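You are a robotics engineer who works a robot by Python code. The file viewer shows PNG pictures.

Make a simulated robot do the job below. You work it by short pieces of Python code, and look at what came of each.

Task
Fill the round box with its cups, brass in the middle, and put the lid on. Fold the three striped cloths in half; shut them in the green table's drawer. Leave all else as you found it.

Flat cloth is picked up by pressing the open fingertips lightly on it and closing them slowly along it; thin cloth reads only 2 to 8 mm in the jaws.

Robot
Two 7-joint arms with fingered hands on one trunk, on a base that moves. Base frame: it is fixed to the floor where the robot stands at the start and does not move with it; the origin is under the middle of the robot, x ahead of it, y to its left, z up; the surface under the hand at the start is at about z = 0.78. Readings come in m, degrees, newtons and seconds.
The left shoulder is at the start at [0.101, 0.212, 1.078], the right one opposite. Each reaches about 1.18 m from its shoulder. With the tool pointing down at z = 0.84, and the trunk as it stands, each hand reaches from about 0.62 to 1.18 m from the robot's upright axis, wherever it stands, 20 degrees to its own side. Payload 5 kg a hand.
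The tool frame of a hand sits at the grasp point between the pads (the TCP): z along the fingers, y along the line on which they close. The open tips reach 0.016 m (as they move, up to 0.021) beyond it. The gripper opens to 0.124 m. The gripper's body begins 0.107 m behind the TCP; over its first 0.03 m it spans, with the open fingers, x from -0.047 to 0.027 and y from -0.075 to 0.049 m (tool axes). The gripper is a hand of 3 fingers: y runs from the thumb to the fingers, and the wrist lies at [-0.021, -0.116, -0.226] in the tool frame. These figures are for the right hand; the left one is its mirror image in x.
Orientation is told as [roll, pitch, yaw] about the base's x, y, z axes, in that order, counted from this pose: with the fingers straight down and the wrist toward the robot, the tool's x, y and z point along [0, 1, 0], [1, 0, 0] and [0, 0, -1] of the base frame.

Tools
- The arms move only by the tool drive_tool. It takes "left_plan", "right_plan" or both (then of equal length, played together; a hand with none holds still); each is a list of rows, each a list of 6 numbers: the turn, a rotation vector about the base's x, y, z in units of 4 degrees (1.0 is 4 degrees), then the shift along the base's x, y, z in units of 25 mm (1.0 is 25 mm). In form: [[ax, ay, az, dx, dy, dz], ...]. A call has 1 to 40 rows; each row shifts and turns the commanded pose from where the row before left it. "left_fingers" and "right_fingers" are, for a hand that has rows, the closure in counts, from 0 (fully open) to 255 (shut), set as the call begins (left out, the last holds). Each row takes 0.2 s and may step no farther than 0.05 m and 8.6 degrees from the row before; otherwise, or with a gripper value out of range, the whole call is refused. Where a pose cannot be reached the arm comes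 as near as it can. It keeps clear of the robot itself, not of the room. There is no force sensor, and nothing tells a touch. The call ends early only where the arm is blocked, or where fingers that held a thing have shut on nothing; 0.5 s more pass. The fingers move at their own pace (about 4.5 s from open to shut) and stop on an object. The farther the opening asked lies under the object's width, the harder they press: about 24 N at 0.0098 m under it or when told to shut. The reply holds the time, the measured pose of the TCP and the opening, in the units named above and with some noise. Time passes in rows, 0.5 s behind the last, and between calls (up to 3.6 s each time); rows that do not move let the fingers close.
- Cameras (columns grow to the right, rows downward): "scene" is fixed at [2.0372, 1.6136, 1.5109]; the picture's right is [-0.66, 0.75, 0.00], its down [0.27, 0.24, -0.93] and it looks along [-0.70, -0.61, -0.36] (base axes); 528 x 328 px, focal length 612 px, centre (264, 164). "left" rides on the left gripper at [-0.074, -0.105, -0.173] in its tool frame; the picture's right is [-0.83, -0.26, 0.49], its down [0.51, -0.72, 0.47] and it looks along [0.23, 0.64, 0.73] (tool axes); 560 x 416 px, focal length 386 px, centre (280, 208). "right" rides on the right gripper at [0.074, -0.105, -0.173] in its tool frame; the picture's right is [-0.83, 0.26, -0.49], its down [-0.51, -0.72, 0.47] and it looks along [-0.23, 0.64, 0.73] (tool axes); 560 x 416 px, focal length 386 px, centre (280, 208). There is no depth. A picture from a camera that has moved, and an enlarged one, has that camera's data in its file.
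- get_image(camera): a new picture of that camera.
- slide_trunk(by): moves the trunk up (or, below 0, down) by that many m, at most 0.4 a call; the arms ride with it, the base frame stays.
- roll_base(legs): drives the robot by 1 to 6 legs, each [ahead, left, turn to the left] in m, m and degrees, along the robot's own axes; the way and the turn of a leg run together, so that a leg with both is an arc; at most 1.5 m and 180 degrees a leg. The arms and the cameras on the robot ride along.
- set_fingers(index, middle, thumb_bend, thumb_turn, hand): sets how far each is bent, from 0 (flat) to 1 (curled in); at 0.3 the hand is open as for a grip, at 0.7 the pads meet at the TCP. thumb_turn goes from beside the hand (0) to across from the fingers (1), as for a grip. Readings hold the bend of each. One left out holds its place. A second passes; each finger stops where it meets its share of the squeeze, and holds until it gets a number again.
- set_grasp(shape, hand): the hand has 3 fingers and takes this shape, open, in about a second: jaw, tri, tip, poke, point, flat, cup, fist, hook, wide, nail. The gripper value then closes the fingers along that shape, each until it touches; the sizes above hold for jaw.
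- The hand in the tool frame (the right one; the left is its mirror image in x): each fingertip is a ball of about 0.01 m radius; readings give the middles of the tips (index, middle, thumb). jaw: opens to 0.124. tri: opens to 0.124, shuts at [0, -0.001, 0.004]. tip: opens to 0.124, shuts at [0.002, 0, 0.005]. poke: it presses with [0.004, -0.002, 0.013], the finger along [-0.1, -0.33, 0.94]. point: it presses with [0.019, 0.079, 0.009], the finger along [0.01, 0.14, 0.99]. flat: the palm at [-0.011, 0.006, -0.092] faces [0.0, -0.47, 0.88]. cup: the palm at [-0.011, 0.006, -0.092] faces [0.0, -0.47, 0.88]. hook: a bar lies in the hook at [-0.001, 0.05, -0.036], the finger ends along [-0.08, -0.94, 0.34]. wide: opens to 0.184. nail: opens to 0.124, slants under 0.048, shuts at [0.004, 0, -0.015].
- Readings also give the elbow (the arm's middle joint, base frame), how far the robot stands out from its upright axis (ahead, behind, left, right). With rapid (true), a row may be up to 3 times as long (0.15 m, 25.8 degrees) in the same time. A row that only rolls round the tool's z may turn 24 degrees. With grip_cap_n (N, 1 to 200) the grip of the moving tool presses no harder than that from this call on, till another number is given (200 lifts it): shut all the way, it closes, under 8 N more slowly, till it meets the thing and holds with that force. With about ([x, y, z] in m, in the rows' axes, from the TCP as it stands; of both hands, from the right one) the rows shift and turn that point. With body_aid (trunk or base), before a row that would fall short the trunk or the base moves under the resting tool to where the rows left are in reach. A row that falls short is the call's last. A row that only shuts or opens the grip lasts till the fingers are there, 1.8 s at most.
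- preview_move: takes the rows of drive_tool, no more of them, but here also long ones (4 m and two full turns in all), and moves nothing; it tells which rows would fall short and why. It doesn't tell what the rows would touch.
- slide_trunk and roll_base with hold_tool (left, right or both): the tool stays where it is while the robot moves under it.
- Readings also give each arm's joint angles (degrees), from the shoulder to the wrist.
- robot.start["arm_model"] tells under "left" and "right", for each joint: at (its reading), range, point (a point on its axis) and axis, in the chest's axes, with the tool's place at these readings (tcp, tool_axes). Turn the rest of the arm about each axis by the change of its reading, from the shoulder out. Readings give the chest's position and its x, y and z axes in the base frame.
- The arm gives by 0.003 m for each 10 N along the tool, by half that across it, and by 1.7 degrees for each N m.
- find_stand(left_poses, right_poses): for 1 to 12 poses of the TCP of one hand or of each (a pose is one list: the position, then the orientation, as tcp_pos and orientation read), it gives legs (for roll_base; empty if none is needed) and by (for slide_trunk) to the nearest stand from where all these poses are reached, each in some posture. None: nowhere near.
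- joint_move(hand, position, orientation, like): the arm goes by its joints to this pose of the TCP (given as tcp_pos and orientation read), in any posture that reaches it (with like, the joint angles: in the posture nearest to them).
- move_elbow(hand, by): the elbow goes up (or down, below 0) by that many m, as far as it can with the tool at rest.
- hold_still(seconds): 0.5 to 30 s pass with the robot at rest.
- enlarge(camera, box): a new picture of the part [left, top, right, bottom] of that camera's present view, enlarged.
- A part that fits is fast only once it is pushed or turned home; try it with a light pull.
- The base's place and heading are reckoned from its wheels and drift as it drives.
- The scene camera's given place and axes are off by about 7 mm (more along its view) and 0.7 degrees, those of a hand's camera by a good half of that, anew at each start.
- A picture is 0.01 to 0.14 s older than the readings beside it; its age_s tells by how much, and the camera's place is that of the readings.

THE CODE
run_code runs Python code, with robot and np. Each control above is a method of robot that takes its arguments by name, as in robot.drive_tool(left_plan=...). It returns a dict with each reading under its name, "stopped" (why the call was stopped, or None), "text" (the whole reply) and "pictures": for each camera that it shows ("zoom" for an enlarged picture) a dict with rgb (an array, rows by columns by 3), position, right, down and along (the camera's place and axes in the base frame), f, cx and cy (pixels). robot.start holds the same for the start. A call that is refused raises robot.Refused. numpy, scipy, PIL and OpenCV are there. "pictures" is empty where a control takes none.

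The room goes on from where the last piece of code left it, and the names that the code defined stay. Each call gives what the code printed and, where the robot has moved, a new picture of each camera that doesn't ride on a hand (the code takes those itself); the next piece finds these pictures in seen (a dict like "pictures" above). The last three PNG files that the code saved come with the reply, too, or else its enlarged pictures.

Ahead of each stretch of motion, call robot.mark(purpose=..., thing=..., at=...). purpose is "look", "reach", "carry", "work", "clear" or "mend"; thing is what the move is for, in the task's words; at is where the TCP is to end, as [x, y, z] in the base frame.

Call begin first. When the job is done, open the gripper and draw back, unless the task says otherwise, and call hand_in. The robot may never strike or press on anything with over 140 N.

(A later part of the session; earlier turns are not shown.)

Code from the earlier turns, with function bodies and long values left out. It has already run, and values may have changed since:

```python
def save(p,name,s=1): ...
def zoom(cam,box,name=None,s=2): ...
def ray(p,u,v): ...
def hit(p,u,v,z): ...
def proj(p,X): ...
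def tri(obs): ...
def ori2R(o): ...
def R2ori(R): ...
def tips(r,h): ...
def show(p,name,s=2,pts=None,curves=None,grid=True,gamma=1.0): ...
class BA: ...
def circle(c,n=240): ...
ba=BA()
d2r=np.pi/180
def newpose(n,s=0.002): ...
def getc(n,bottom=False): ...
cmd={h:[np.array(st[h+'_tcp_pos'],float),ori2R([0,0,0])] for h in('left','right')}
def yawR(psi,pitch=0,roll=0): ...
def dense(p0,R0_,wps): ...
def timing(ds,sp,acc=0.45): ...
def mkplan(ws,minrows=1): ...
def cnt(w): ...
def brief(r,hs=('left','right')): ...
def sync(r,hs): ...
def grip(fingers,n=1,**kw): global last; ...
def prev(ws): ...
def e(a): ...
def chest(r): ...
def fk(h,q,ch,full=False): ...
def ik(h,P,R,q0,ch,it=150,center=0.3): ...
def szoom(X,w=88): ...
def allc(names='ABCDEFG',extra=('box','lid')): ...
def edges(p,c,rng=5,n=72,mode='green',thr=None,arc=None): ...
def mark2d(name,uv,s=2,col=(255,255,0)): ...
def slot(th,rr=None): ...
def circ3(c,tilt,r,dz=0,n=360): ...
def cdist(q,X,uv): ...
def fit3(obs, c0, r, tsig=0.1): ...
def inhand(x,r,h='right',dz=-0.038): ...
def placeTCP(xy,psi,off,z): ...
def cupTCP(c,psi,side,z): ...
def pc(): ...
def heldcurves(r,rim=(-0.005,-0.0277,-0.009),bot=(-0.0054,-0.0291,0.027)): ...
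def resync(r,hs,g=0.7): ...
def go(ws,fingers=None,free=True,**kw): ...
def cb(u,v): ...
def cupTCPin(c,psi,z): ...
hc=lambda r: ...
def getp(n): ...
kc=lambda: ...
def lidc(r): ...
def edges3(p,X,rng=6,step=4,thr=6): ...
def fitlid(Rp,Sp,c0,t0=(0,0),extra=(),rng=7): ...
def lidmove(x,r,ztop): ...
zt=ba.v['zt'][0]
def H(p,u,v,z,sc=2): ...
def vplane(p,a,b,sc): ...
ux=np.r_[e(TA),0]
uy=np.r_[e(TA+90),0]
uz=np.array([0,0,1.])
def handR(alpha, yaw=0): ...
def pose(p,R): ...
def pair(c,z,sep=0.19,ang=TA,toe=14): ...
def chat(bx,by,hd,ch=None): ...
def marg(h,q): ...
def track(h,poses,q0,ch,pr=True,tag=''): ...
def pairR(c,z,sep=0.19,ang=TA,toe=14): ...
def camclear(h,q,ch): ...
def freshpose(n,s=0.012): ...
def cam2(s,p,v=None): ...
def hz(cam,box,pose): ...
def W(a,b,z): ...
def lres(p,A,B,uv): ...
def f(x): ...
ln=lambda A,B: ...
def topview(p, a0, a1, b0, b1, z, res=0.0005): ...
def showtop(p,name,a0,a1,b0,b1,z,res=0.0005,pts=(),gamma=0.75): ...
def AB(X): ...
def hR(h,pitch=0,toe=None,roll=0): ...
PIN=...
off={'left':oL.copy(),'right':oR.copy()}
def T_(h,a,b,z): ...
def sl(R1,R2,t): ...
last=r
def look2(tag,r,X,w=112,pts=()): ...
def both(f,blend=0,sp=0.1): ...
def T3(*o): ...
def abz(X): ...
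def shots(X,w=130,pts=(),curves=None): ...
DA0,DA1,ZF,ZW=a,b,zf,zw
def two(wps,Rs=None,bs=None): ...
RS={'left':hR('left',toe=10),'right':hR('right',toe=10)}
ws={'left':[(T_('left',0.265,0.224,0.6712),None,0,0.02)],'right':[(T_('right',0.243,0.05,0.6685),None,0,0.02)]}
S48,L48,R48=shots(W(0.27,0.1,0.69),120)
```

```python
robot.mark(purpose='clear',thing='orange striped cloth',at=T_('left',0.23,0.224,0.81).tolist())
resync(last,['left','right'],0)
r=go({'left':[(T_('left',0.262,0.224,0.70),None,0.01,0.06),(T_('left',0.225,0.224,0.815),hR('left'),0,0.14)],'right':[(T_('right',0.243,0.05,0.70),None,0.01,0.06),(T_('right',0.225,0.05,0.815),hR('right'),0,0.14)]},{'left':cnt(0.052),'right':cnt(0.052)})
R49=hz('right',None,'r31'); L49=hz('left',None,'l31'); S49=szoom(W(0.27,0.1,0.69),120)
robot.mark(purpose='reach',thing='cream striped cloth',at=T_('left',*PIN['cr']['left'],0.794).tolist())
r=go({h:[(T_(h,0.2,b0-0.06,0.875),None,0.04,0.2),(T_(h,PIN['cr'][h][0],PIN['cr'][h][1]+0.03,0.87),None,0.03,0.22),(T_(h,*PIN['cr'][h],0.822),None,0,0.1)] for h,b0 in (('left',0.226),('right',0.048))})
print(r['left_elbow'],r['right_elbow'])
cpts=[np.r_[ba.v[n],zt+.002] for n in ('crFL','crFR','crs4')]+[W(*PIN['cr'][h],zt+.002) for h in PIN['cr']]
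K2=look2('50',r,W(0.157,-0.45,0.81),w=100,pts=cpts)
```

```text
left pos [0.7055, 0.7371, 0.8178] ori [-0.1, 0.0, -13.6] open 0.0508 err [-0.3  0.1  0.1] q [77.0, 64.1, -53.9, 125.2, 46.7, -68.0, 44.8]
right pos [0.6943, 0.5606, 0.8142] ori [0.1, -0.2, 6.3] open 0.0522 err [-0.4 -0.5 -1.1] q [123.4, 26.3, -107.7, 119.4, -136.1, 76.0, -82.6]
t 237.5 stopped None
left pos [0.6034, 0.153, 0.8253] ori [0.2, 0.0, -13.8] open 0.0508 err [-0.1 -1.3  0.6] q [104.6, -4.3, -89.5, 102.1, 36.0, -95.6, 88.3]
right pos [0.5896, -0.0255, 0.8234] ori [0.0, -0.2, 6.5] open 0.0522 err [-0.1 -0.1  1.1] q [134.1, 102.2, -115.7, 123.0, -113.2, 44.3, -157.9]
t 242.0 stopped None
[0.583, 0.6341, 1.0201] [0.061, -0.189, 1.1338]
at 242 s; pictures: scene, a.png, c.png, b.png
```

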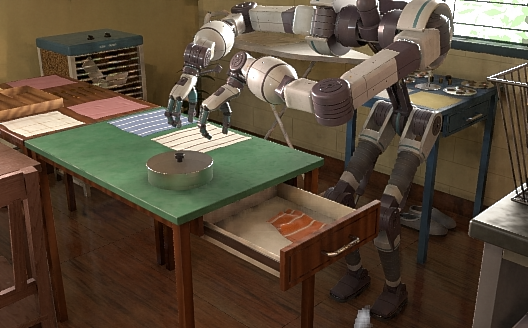

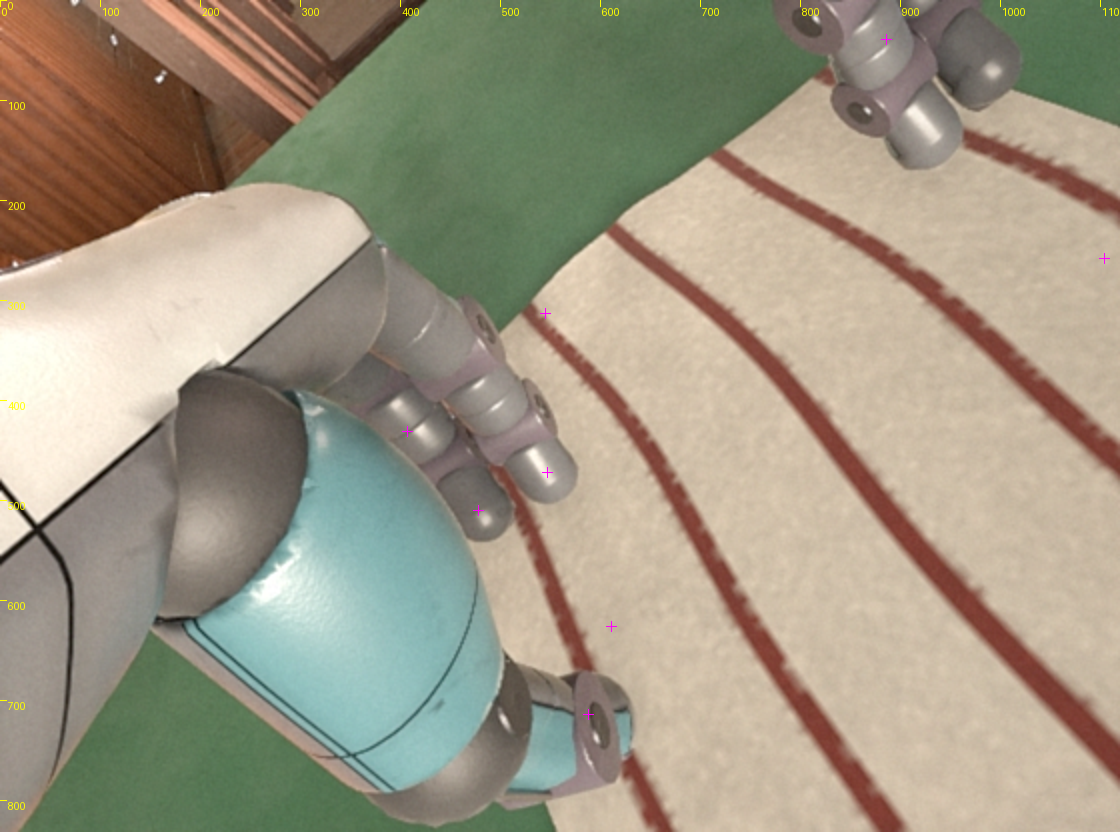

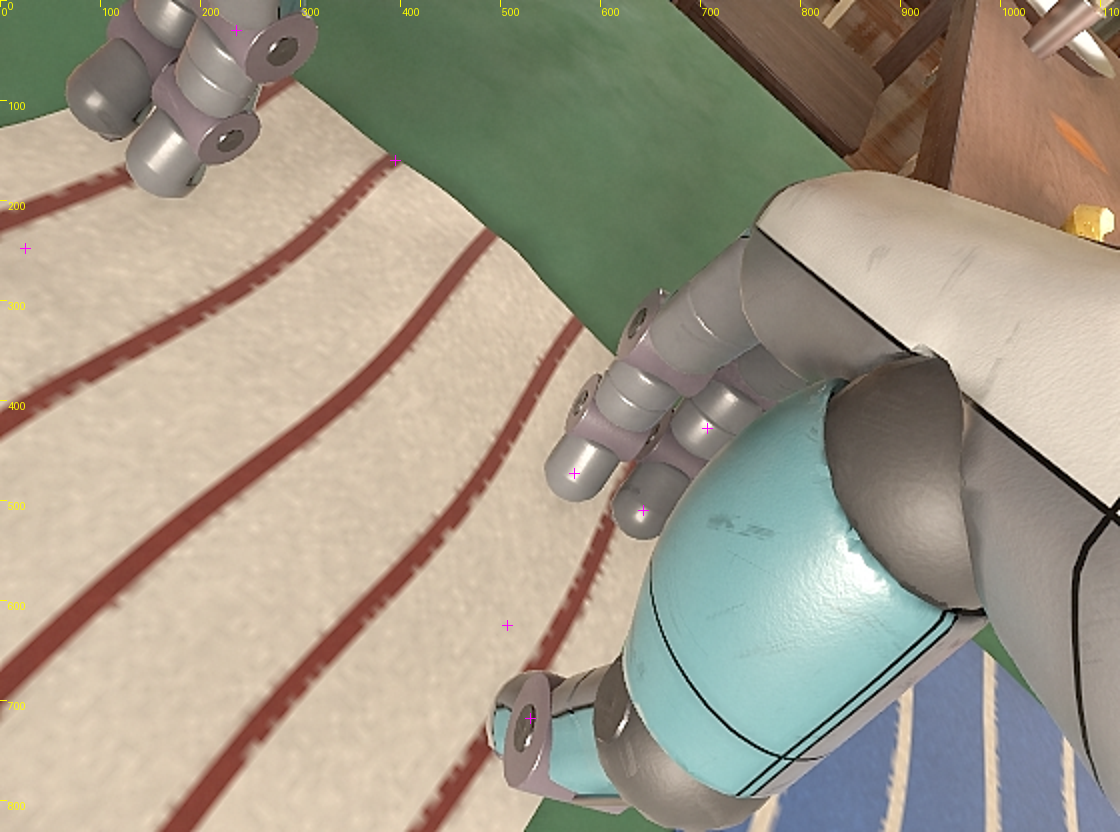

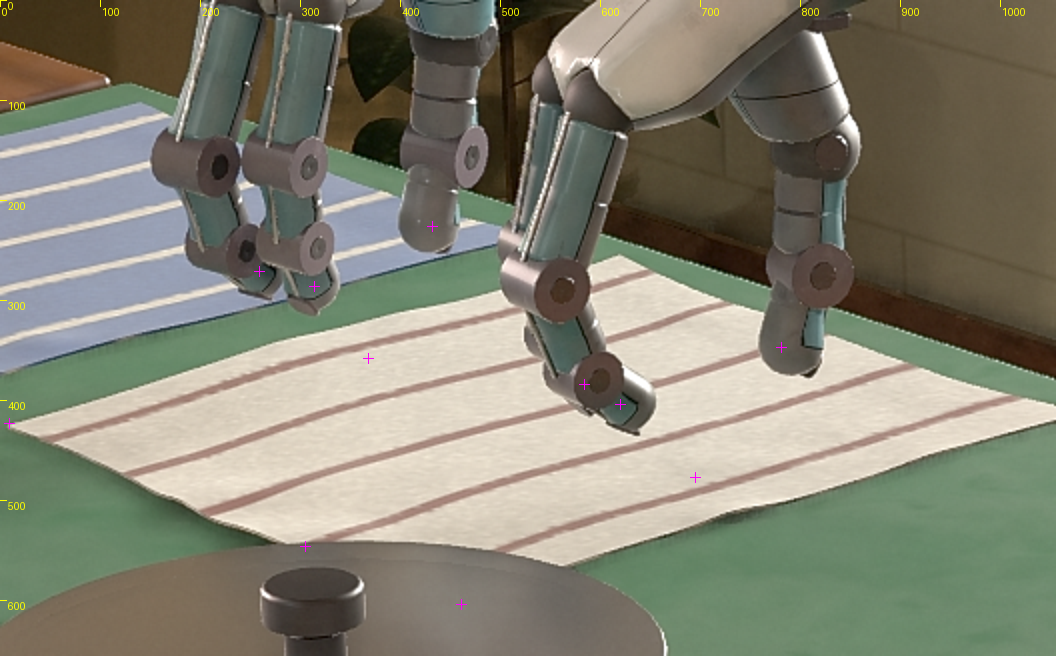

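```python
showtop(R49,'a.png',0.10,0.42,-0.08,0.30,ZF+0.004,res=0.0005); show(L49,'b.png',gamma=0.7); show(S49,'c.png',gamma=0.65)
```

```text
at 242 s; pictures: a.png, b.png, c.png
```

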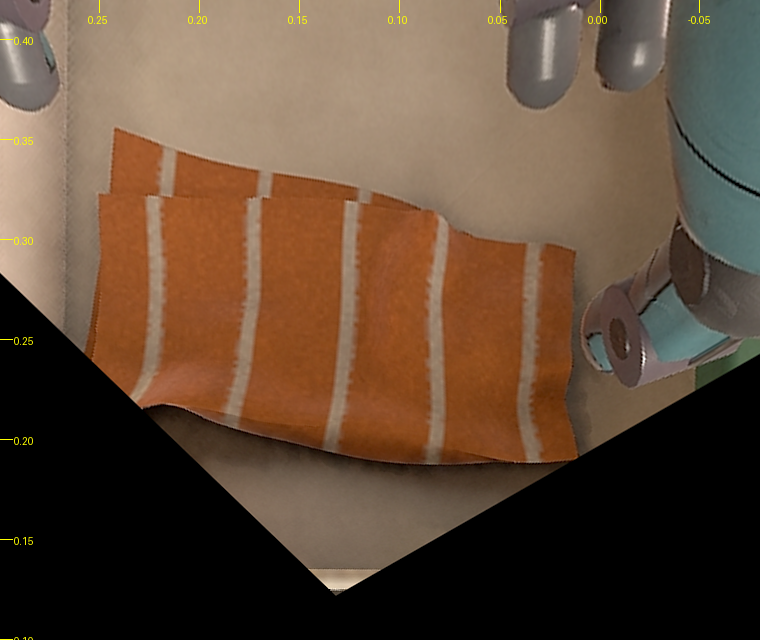

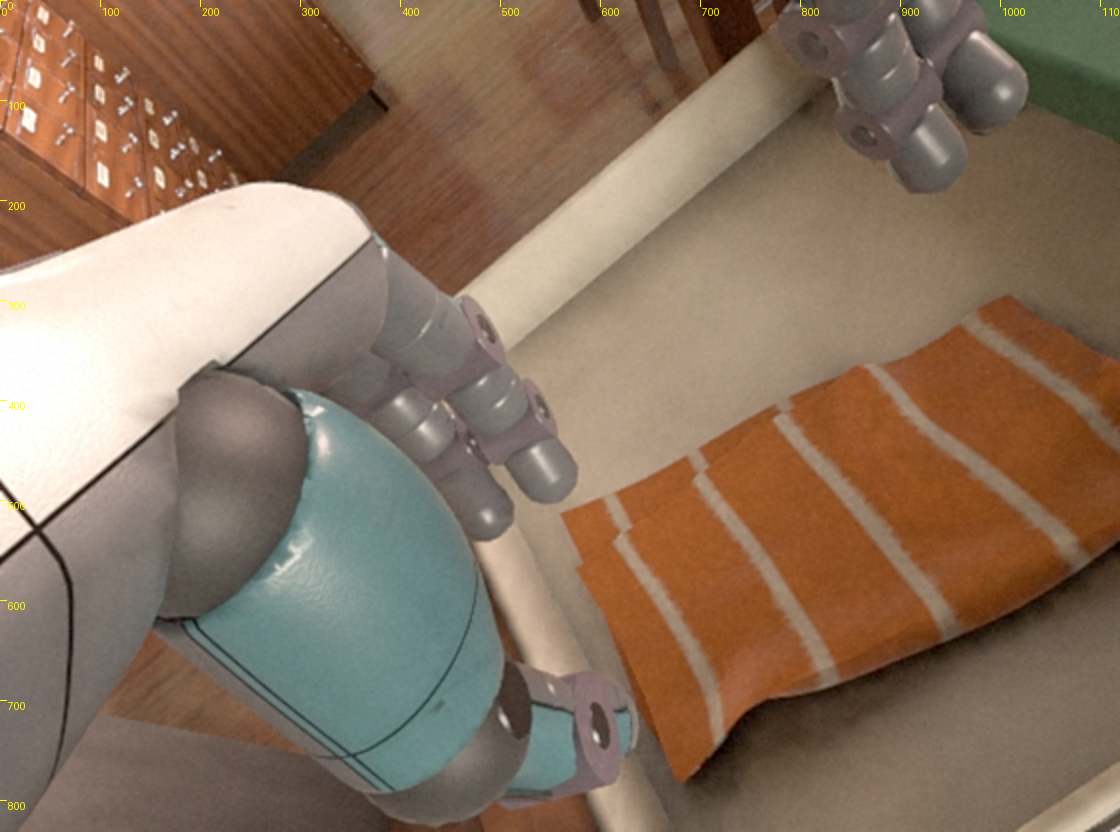

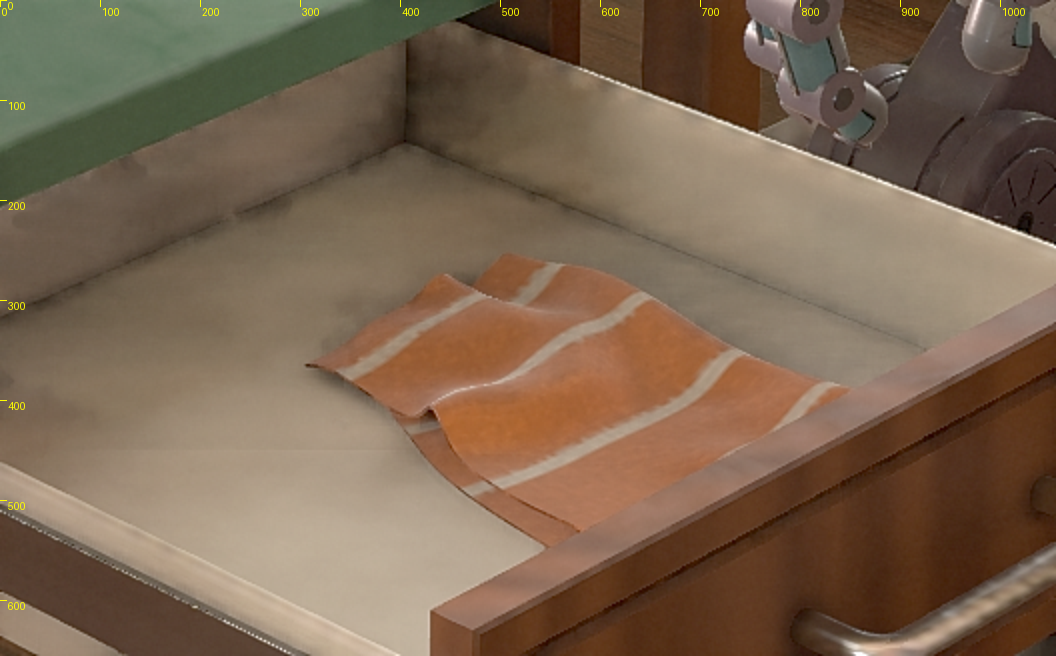

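```python
def fitoff(K,tag,Lobs,Robs,stips):
    keep=ba.obs; ba.obs=[]
    for X,u,v in Lobs: ba.known('p',X,K['left'],u,v,sig=1.5)
    for X,u,v in Robs: ba.known('p',X,K['right'],u,v,sig=1.5)
    for h,i,u,v in stips: ba.known('t',tips(K['r'],h)[i],K['scene'],u,v,sig=1.5,pose=h[0]+tag)
    for h in ('left','right'):
        ba.prior['pose_'+h[0]+tag]=(np.r_[off[h],0,0,0],np.array([.008,.008,.003,.3*d2r,.3*d2r,.6*d2r]))
    ba.solve(free=['pose_l'+tag,'pose_r'+tag],verbose=True); ba.obs=keep
    for h in ('left','right'): print(h,ba.v['pose_'+h[0]+tag],ba.sd['pose_'+h[0]+tag][:3])
z2=zt+0.002
# far ends of the cream stripes 2,3,4 (from the left), read off the top view
cs={2:W(0.2965,-0.4075,z2),3:W(0.2975,-0.456,z2),4:W(0.2915,-0.5045,z2),5:W(0.29,-0.554,z2)}
fitoff(K2,'50',[(cs[2],530,309),(cs[3],613,227),(cs[4],715,153),(cs[5],822,75)],[(cs[2],393,157),(cs[3],491,232),(cs[4],579,320)],
       [('left',1,628,405),('left',2,790,345),('right',0,314,287),('right',2,430,223)])
```

```text
p 2 rms 1.65
p 2 rms 1.09
p 2 rms 0.68
p 2 rms 1.44
p 2 rms 1.12
p 2 rms 0.47
p 2 rms 1.42
t 2 rms 0.45
t 2 rms 0.67
t 2 rms 0.55
t 2 rms 0.52
left [-0.0033 -0.0103 -0.0045 -0.0001 -0.0004 -0.0033] [0.0013 0.0013 0.0008]
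right [ 0.0034 -0.0056  0.0001 -0.0009 -0.0001 -0.0104] [0.0011 0.0011 0.0007]
at 242 s; pictures: none, as the robot has not moved
```

```python
offD={h:off[h].copy() for h in off}
offC={'left':ba.v['pose_l50'][:3].copy(),'right':ba.v['pose_r50'][:3].copy()}
off.update({h:offC[h].copy() for h in offC})
r=go({h:[(T_(h,*PIN['cr'][h],0.803),hR(h,-0.8),0.003,0.06),(T_(h,*PIN['cr'][h],0.793),None,0,0.025)] for h in ('left','right')},free=False)
print(r['left_fingertips'],r['right_fingertips'])
```

```text
left pos [0.61, 0.1573, 0.7981] ori [0.1, -0.7, -13.8] open 0.051 err [ 0.1 -0.3  0.6] q [102.8, -3.4, -91.2, 101.4, 33.2, -93.6, 88.3]
right pos [0.5893, -0.0248, 0.7937] ori [-0.1, -0.9, 6.5] open 0.0522 err [-0.1 -0.2  0.8] q [131.6, 101.2, -118.0, 122.2, -117.4, 39.6, -155.1]
t 243.5 stopped None
[[-0.0085, 0.0357, 0.0047], [0.017, 0.0366, 0.0047], [0.0004, -0.0362, 0.0037]] [[0.0084, 0.0352, 0.0052], [-0.0165, 0.0356, 0.0041], [0.0002, -0.0373, 0.0034]]
at 243 s; pictures: scene
```

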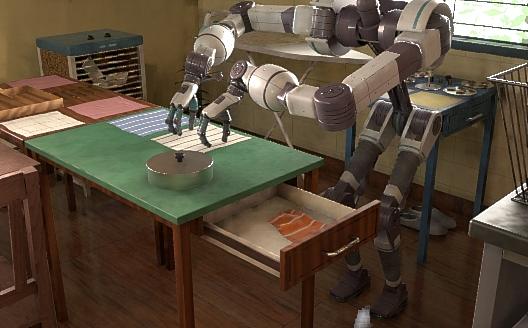

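```python
def rows(d,fingers=None,**kw):
    global last
    a={h+'_plan':[[0,0,0,*(np.array(x)/0.025)] for x in v] for h,v in d.items()}
    for h,c in (fingers or {}).items(): a[h+'_fingers']=int(c)
    r=robot.drive_tool(**a,**kw); last=r
    for h,v in d.items(): cmd[h][0]=cmd[h][0]+np.sum(v,0)
    brief(r,list(d)); 
    for h in d: print('  ',h,r[h+'_fingertips'],r[h+'_bend'])
    if r['stopped']: sync(r,list(d))
    return r
robot.mark(purpose='work',thing='cream striped cloth',at=T_('left',0.2,PIN['cr']['left'][1],0.96).tolist())
r=rows({h:[-uz*0.0015] for h in ('left','right')})
r=rows({h:[ux*0.0026-uz*0.00018+uy*(0.0002 if h=='left' else -0.0002)]*10+[np.zeros(3)]*3 for h in ('left','right')},{'left':255,'right':255})
S51,L51,R51=shots(W(0.17,-0.45,0.80),90)
```

```text
left pos [0.6099, 0.1572, 0.7981] ori [0.0, -0.7, -13.8] open 0.0512 err [ 0.  -0.4  2.1] q [103.4, -3.4, -91.6, 101.4, 33.8, -93.3, 88.9]
right pos [0.5893, -0.0244, 0.7941] ori [-0.2, -0.6, 6.5] open 0.0512 err [-0.1  0.2  2.7] q [131.7, 101.1, -117.8, 122.2, -117.2, 40.0, -155.1]
t 244.2 stopped None
   left [[-0.0085, 0.0357, 0.0047], [0.017, 0.0366, 0.0047], [0.0004, -0.0362, 0.0037]] [0.53, 0.53, 0.54, 1.0]
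   right [[0.0084, 0.0352, 0.0052], [-0.0165, 0.0356, 0.0041], [-0.0007, -0.0365, 0.0041]] [0.53, 0.53, 0.54, 1.0]
left pos [0.6347, 0.1568, 0.7965] ori [0.0, -0.7, -13.9] open 0.0 err [-1.2 -1.2  2.3] q [103.5, -3.0, -90.9, 98.7, 33.8, -90.9, 86.4]
right pos [0.6146, -0.0278, 0.7913] ori [-0.1, -0.8, 6.4] open 0.0012 err [-0.7  0.5  1.7] q [130.8, 97.7, -117.4, 119.0, -116.4, 38.7, -154.4]
t 247.3 stopped None
   left [[-0.0067, -0.0028, 0.0027], [0.015, -0.0051, 0.0004], [0.0002, -0.0158, 0.0013]] [0.72, 0.74, 0.63, 1.0]
   right [[0.0066, -0.0048, 0.0028], [-0.0155, -0.0056, 0.0007], [-0.0008, -0.0174, 0.0014]] [0.72, 0.74, 0.61, 1.0]
at 247 s; pictures: scene, b.png, a.png, c.png
```

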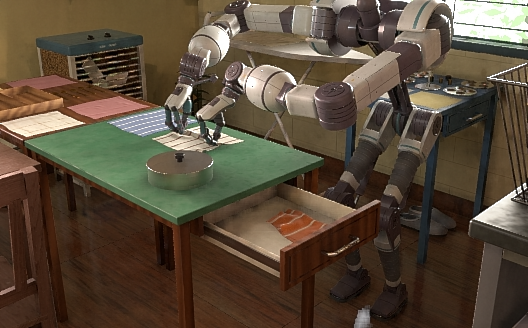

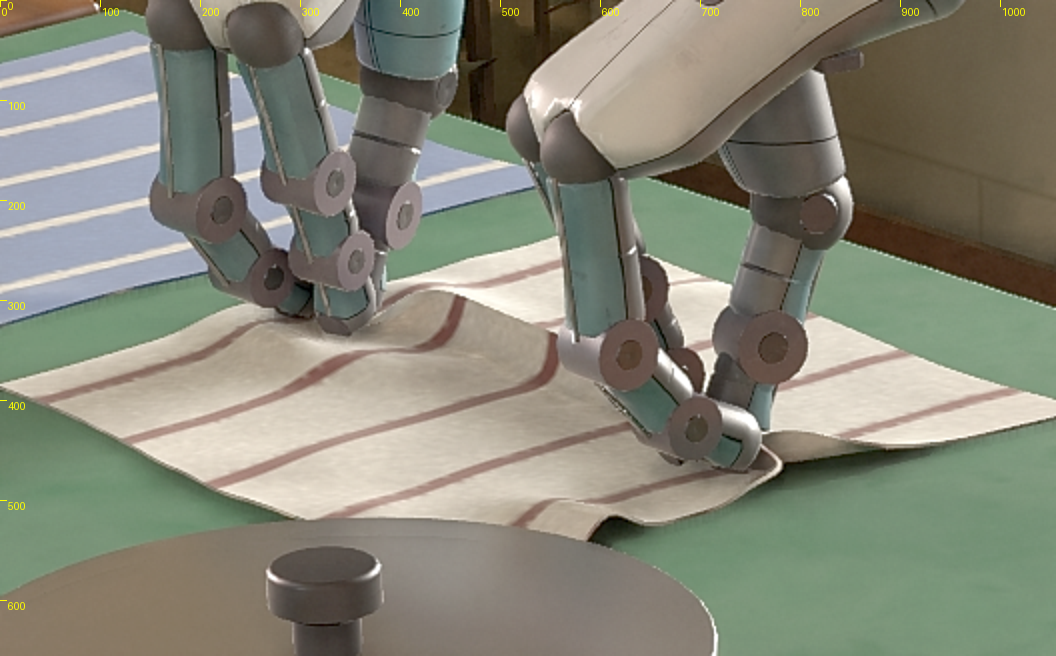

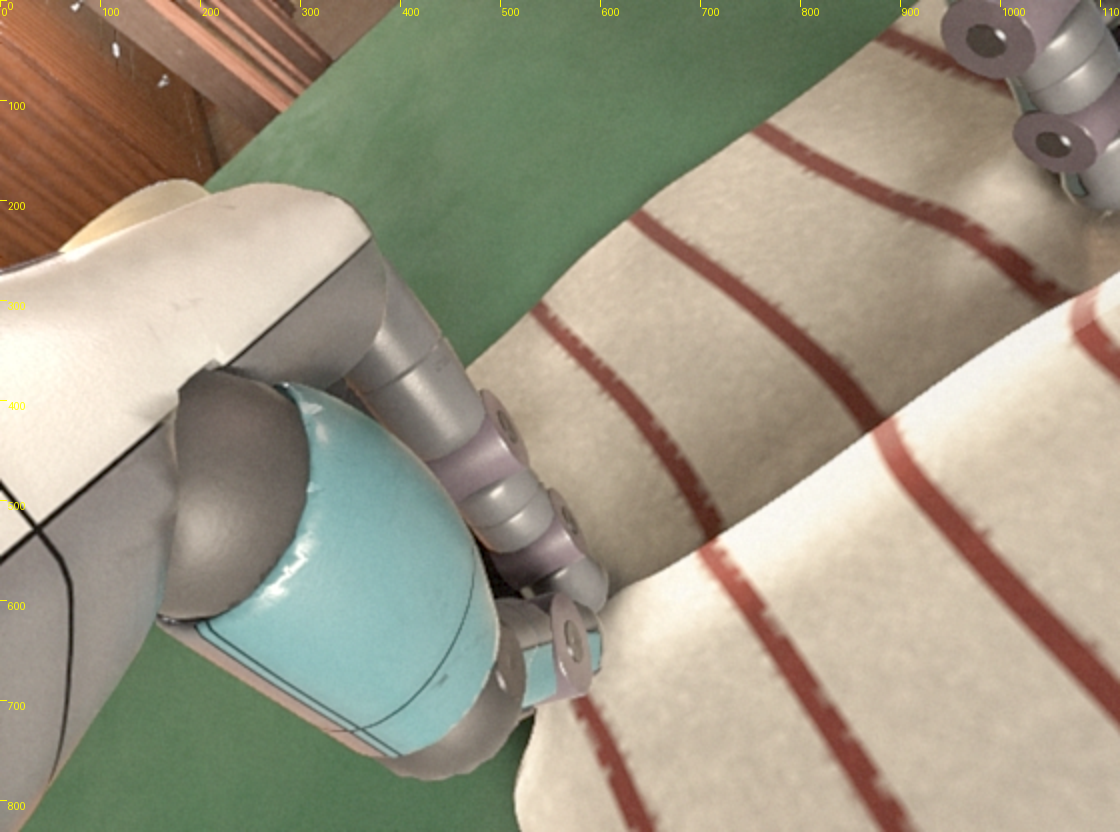

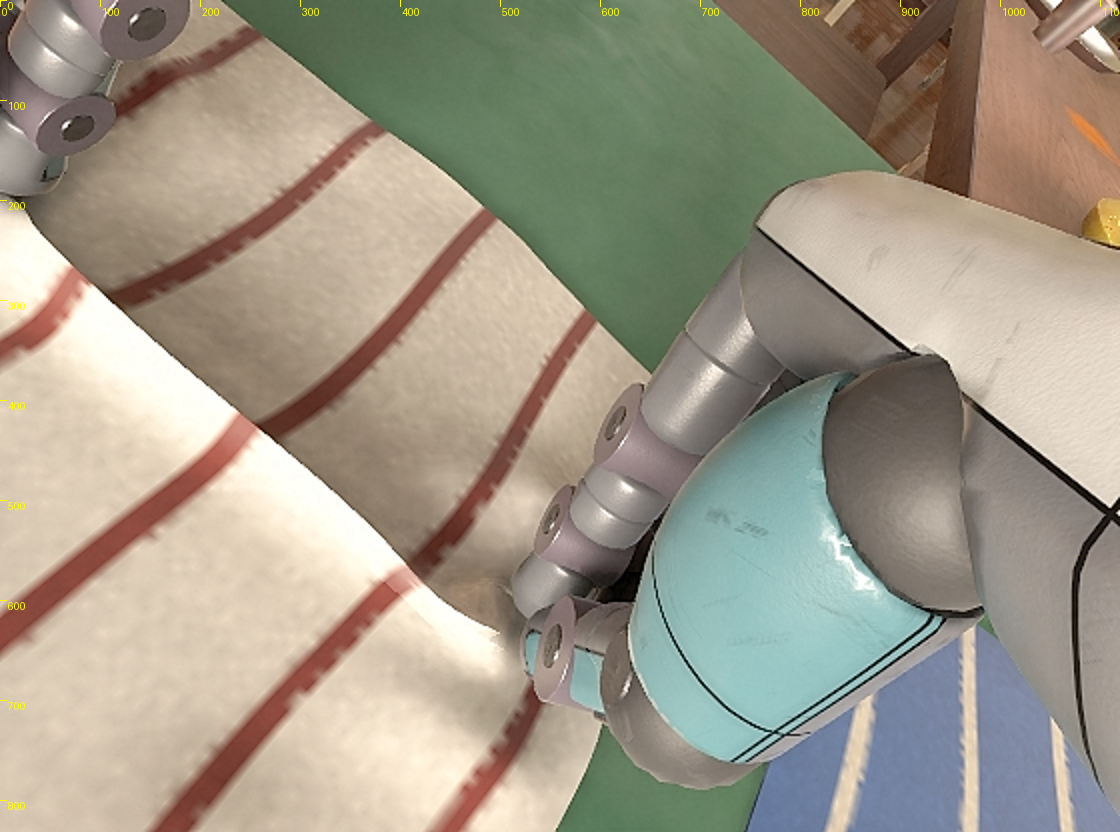

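```python
bs={'left':-0.364,'right':-0.542}
print({h:abz(cmd[h][0]+off[h]) for h in cmd})
robot.mark(purpose='work',thing='cream striped cloth (lift by the midline to fold it)',at=list(cmd['right'][0]+[0,0,0.17]))
r=rows({h:[[0,0,0.003],[0,0,0.005],[0,0,0.008],[0,0,0.01],[0,0,0.012]] for h in ('left','right')})
S,L,R=shots(W(0.17,-0.45,0.8),120)
```

```text
{'left': array([ 0.1855, -0.362 ,  0.7897]), 'right': array([ 0.183 , -0.544 ,  0.7897])}
left pos [0.6361, 0.1577, 0.8322] ori [0.1, -0.9, -13.9] open 0.0018 err [ 0.2 -0.3 -0. ] q [105.6, -3.0, -88.7, 100.0, 36.0, -93.2, 85.8]
right pos [0.6154, -0.0283, 0.8277] ori [-0.1, -0.9, 6.5] open 0.0024 err [ 0.1 -0.   0.1] q [134.7, 99.3, -115.9, 120.4, -112.7, 43.4, -157.4]
t 248.9 stopped None
   left [[-0.006, 0.0007, 0.0031], [0.0148, -0.0019, 0.0017], [0.0007, -0.0121, 0.0014]] [0.72, 0.73, 0.65, 1.0]
   right [[0.0072, -0.0022, 0.0028], [-0.0148, -0.002, 0.0007], [-0.001, -0.0141, 0.0008]] [0.72, 0.73, 0.64, 1.0]
at 249 s; pictures: scene, b.png, a.png, c.png
```

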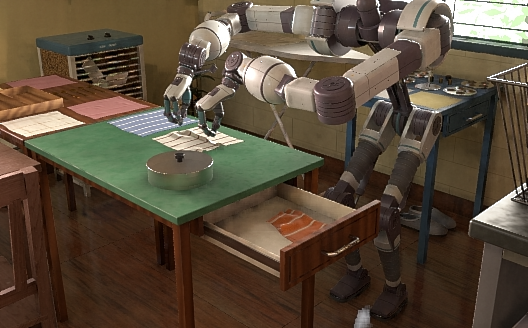

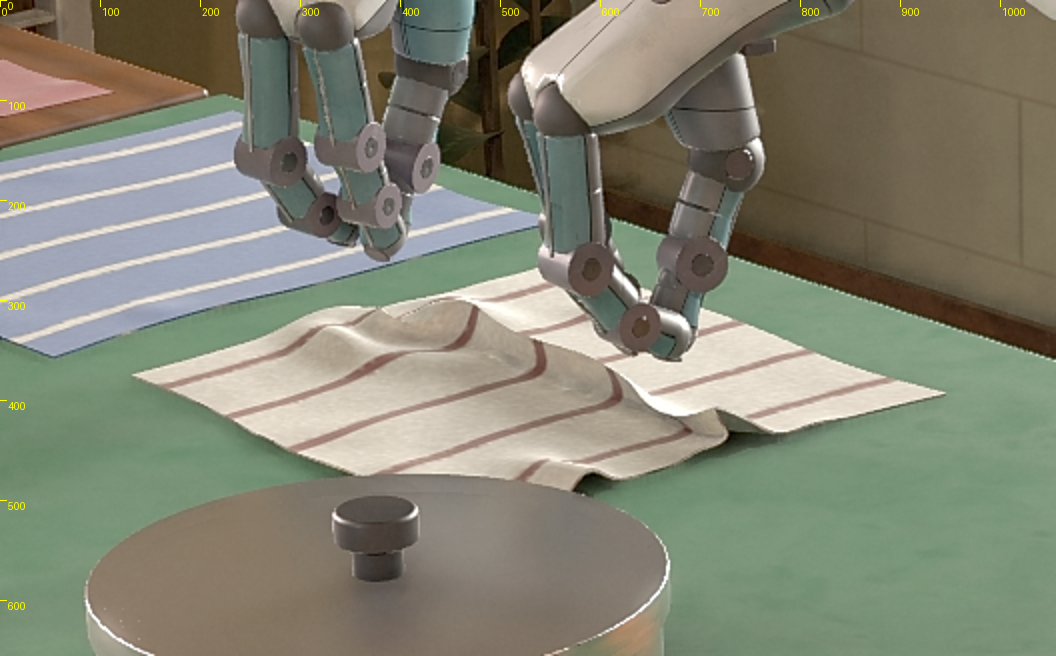

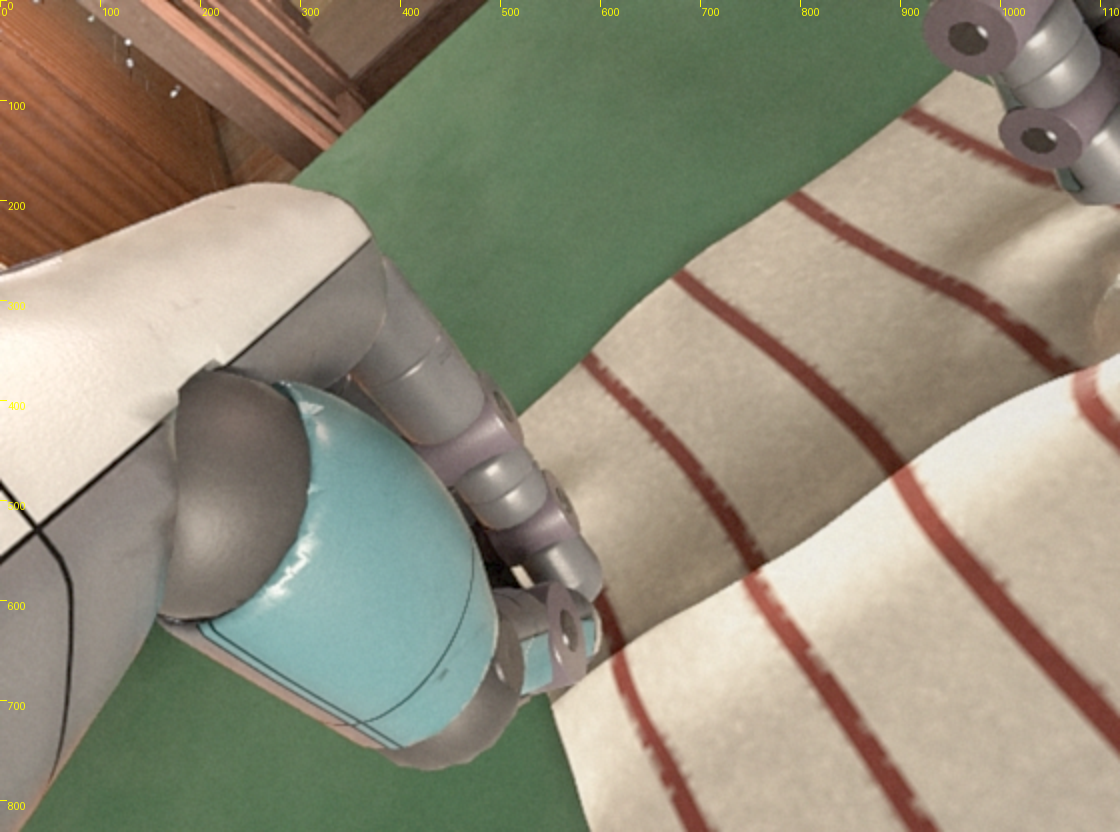

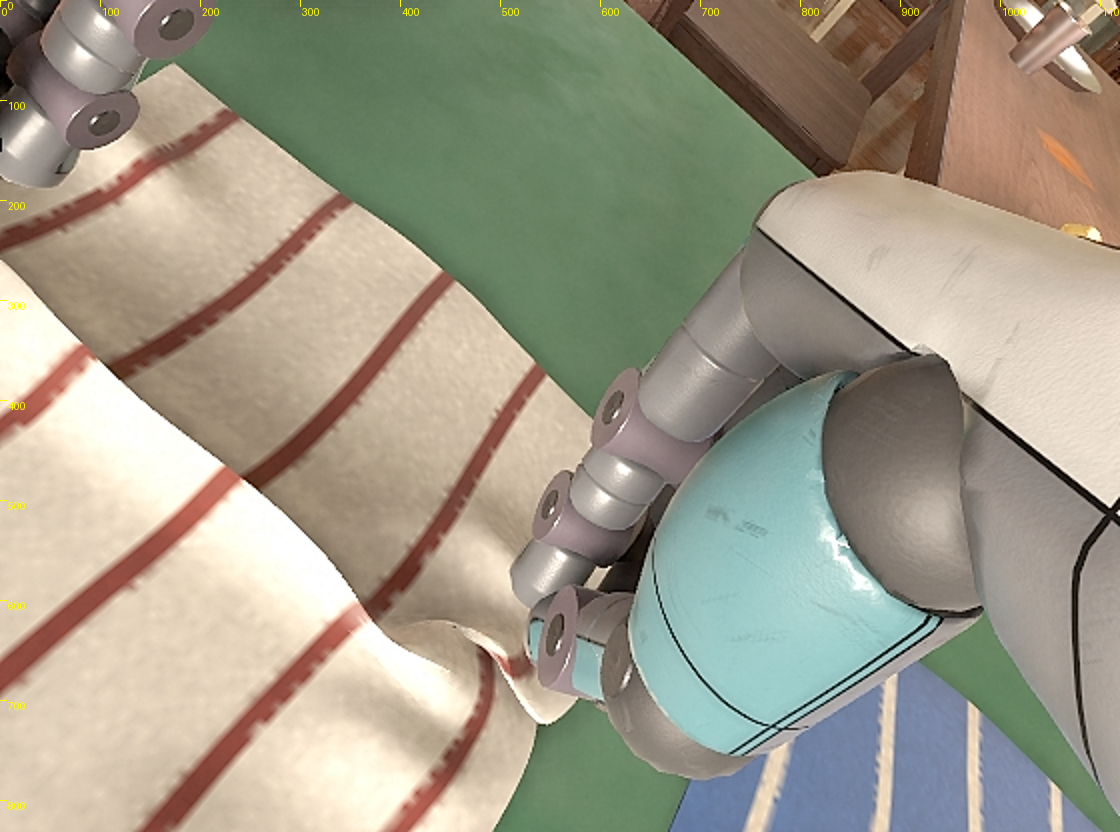

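```python
for nm,ob in {'s2':[(S,617,385),(L,750,572),(R,85,350)],'s3':[(S,540,342),(L,900,467),(R,232,472)],'s4':[(S,475,307),(L,1085,372),(R,360,610)],'s1':[(S,690,425),(L,610,655)],'s5':[(S,378,312),(R,510,665)]}.items():
    print(nm,T3(*ob))
showtop(S,'b.png',0.0,0.35,-0.62,-0.29,zt+0.002)
showtop(L,'a.png',0.0,0.35,-0.62,-0.29,zt+0.002)
showtop(R,'c.png',0.0,0.35,-0.62,-0.29,zt+0.002)
```

```text
s2 (array([0.6139, 0.1075, 0.7899]), array([2.8, 3.2, 1.2]))
s3 (array([0.6065, 0.0567, 0.795 ]), array([1.3, 1.9, 0.6]))
s4 (array([0.5945, 0.0071, 0.7956]), array([0.9, 0.6, 1.5]))
s1 (array([0.623 , 0.1565, 0.7858]), array([4.3, 4.3]))
s5 (array([ 0.6085, -0.0397,  0.7868]), array([0.5, 0.5]))
at 249 s; pictures: b.png, a.png, c.png
```

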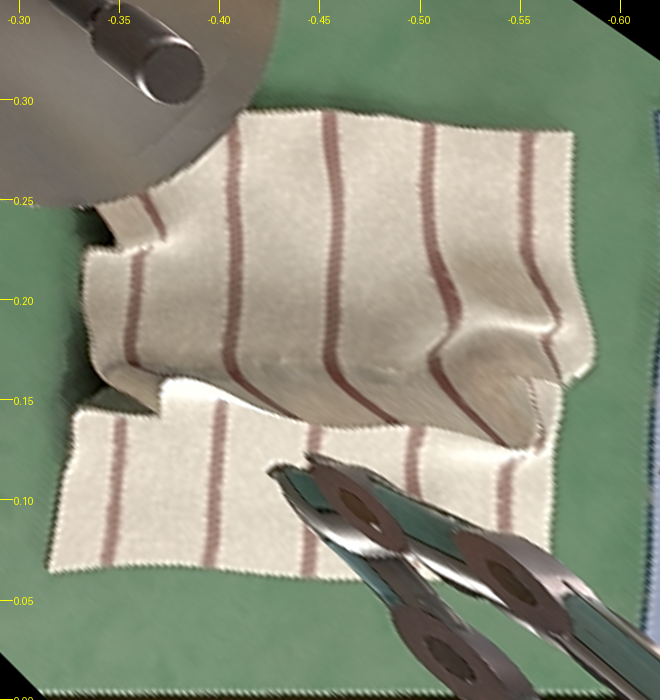

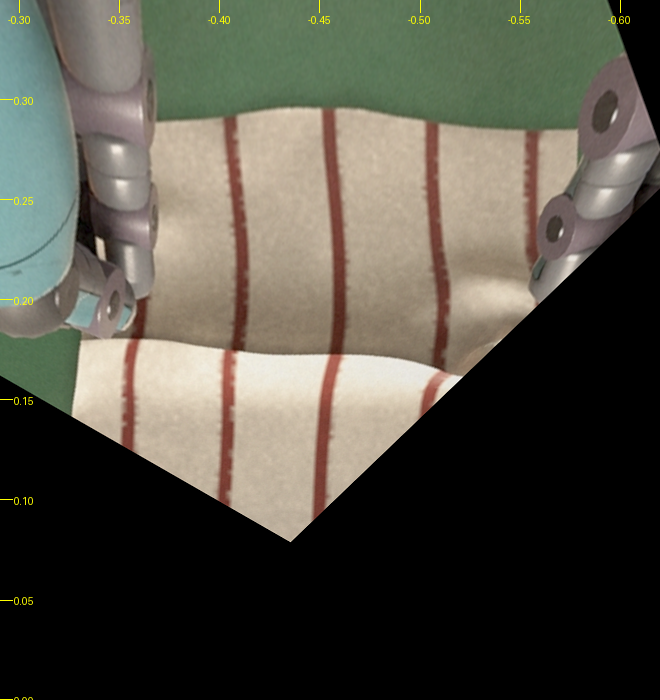

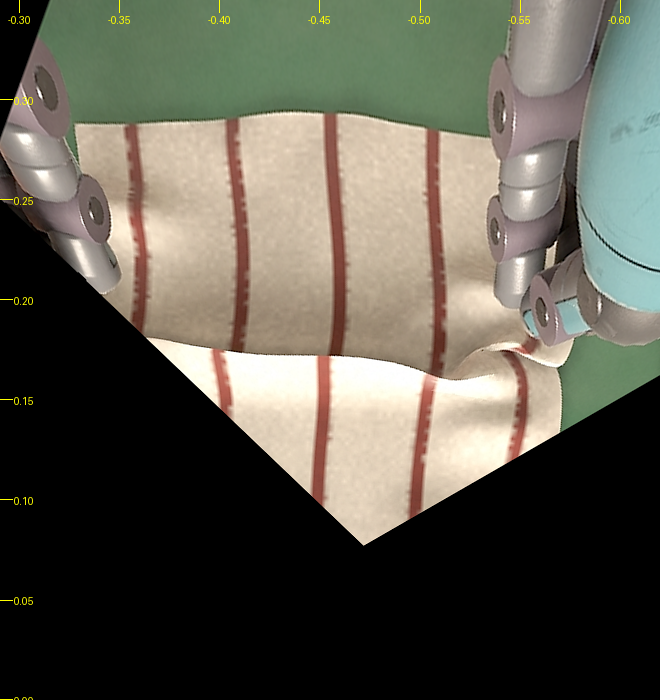

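```python
PC={'left':(0.180,-0.365),'right':(0.173,-0.541)}
robot.mark(purpose='mend',thing='cream striped cloth (pinch the ridge again after an empty pinch)',at=list(T_('right',*PC['right'],0.792)))
ws={h:[(T_(h,*PC[h],0.817),None,0,0.05)] for h in PC}
r=go(ws,{h:cnt(0.058) for h in PC},minrows=9)
for h in PC: print(h,r[h+'_fingertips'],r[h+'_opening'])
ws={h:[(T_(h,*PC[h],0.799),None,0,0.05),(T_(h,*PC[h],0.7925),None,0,0.015)] for h in PC}
r=go(ws,free=False)
for h in PC: print(h,r[h+'_fingertips'],r[h+'_opening'],[abz(t+off[h]) for t in tips(r,h)])
S,L,R=shots(W(0.17,-0.45,0.8),120)
```

```text
left pos [0.63, 0.1548, 0.8209] ori [0.1, -0.8, -13.9] open 0.058 err [-0.3 -0.5 -0.6] q [104.7, -3.4, -89.4, 99.9, 35.1, -93.1, 86.3]
right pos [0.6055, -0.0254, 0.8167] ori [-0.1, -0.9, 6.5] open 0.0572 err [ 0.  -0.8 -0.2] q [133.6, 100.1, -116.4, 121.4, -114.4, 42.3, -156.4]
t 252.1 stopped None
left [[-0.0078, 0.0382, 0.0054], [0.0164, 0.0374, 0.0056], [-0.0002, -0.0407, 0.0033]] 0.058
right [[0.0096, 0.0391, 0.0044], [-0.0155, 0.038, 0.0049], [0.001, -0.0398, 0.0029]] 0.0572
left pos [0.6304, 0.1553, 0.798] ori [0.1, -0.8, -13.9] open 0.0582 err [ 0.1 -0.   1. ] q [103.6, -3.2, -91.0, 99.0, 33.9, -91.5, 86.9]
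right pos [0.6055, -0.0244, 0.7939] ori [-0.1, -0.8, 6.5] open 0.0574 err [0.  0.2 1.5] q [131.7, 99.0, -117.9, 120.5, -117.0, 39.4, -154.3]
t 253.6 stopped None
left [[-0.0078, 0.0382, 0.0054], [0.0164, 0.0374, 0.0056], [-0.0002, -0.0407, 0.0033]] 0.0582 [array([ 0.2164, -0.3795,  0.7886]), array([ 0.2199, -0.3556,  0.7885]), array([ 0.1401, -0.3579,  0.7896])]
right [[0.0096, 0.0391, 0.0044], [-0.0155, 0.038, 0.0049], [-0.0006, -0.0399, 0.0035]] 0.0574 [array([ 0.2099, -0.5245,  0.7901]), array([ 0.2132, -0.5494,  0.7897]), array([ 0.1339, -0.5484,  0.79  ])]
at 254 s; pictures: scene, b.png, a.png, c.png
```

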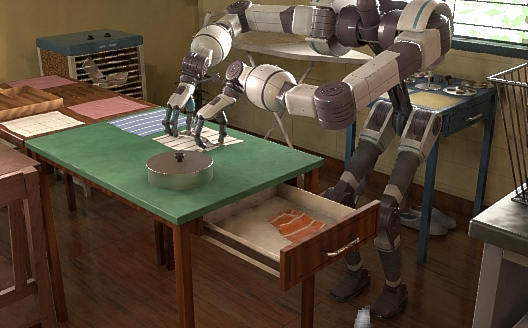

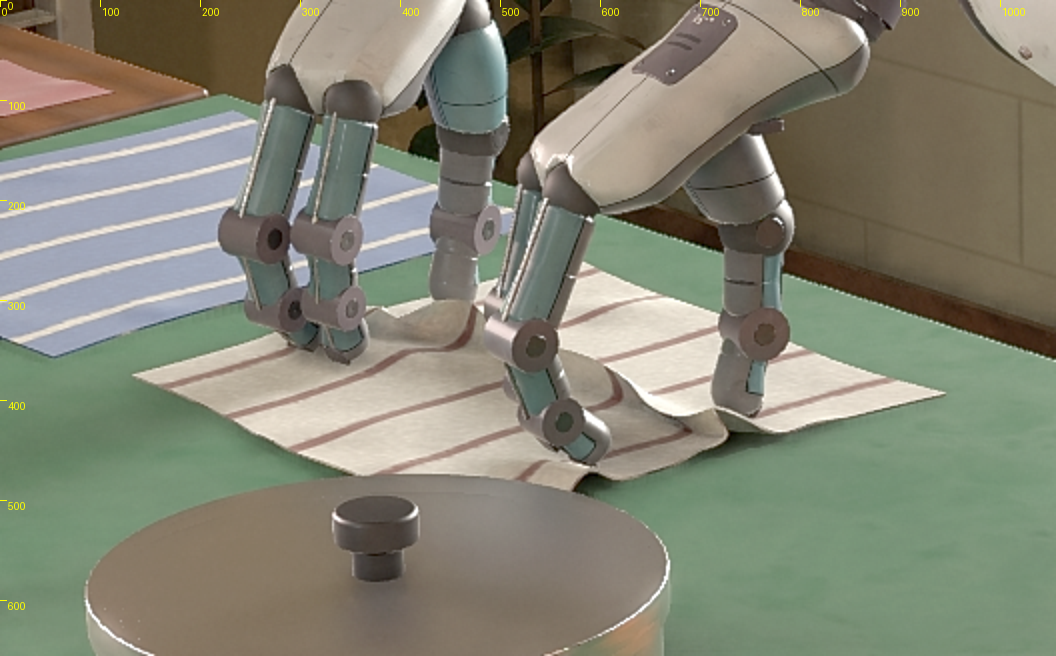

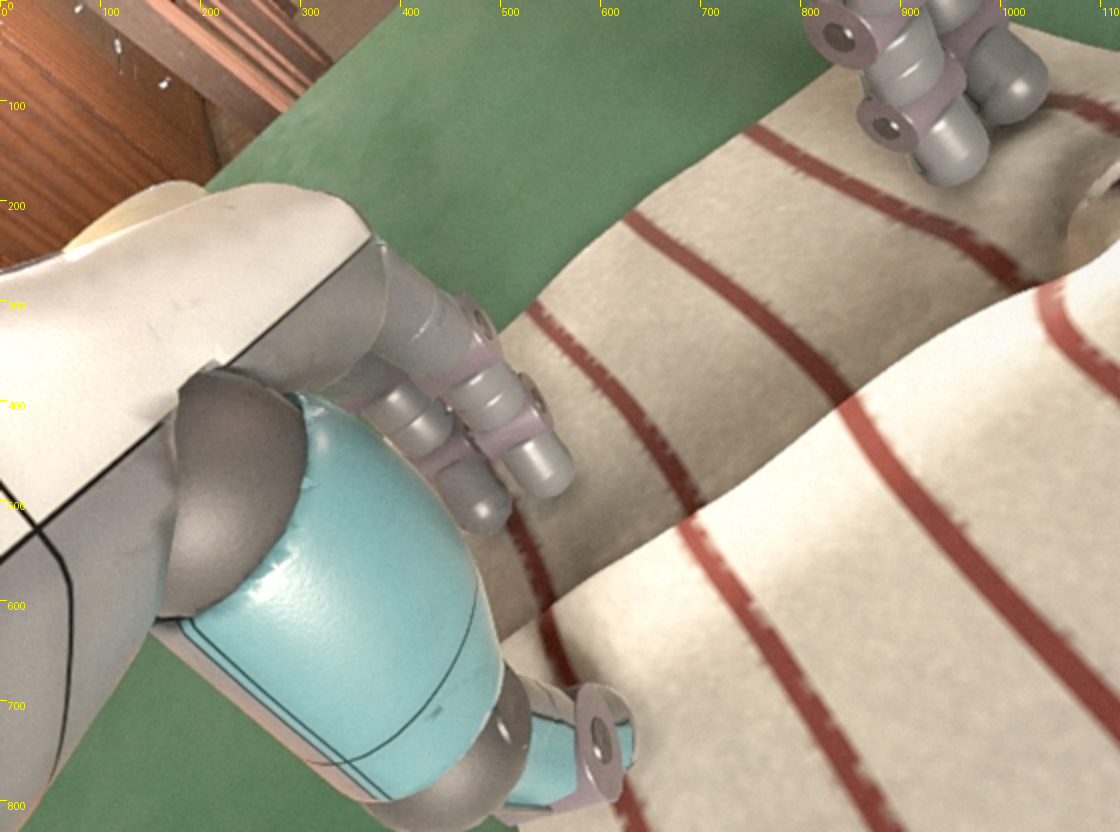

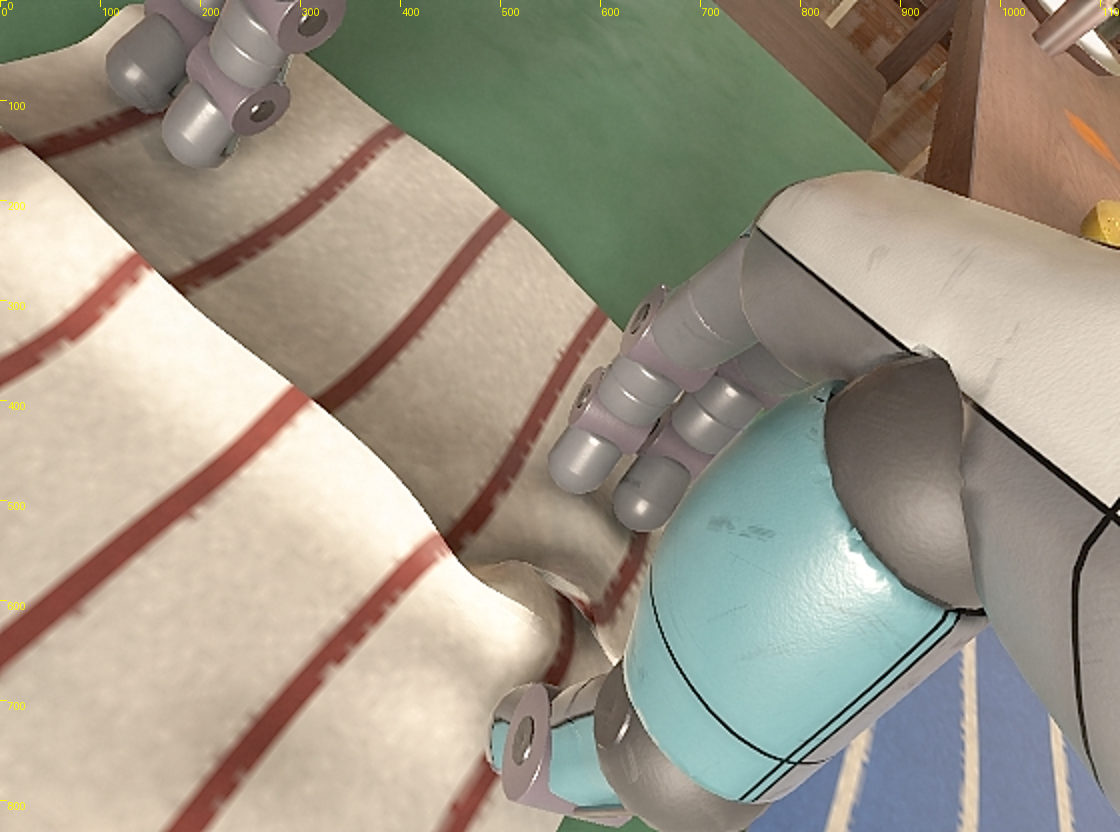

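```python
robot.mark(purpose='work',thing='cream striped cloth (pinch its midline)',at=list(cmd['right'][0]+[0,0,-0.0022]))
r=rows({h:[[0,0,-0.0002]]*11+[[0,0,0]]*2 for h in ('left','right')},{'left':255,'right':255})
S,L,R=shots(W(0.17,-0.45,0.8),120)
```

```text
left pos [0.6304, 0.1554, 0.7979] ori [0.1, -0.9, -13.9] open 0.0018 err [0.1 0.1 3.1] q [103.5, -3.2, -91.1, 99.0, 33.7, -91.4, 87.0]
right pos [0.6051, -0.0238, 0.7943] ori [-0.1, -0.8, 6.5] open 0.0 err [-0.4  0.8  4.1] q [131.6, 98.9, -117.8, 120.5, -117.1, 39.4, -154.2]
t 259.1 stopped None
   left [[-0.0075, 0.0051, 0.0033], [0.0152, -0.0031, 0.0019], [-0.0029, -0.0143, 0.0019]] [0.71, 0.73, 0.65, 1.0]
   right [[0.0055, 0.0076, 0.0049], [-0.0157, 0.0046, 0.006], [0.0004, -0.013, 0.0059]] [0.7, 0.71, 0.7, 1.0]
at 259 s; pictures: scene, b.png, a.png, c.png
```

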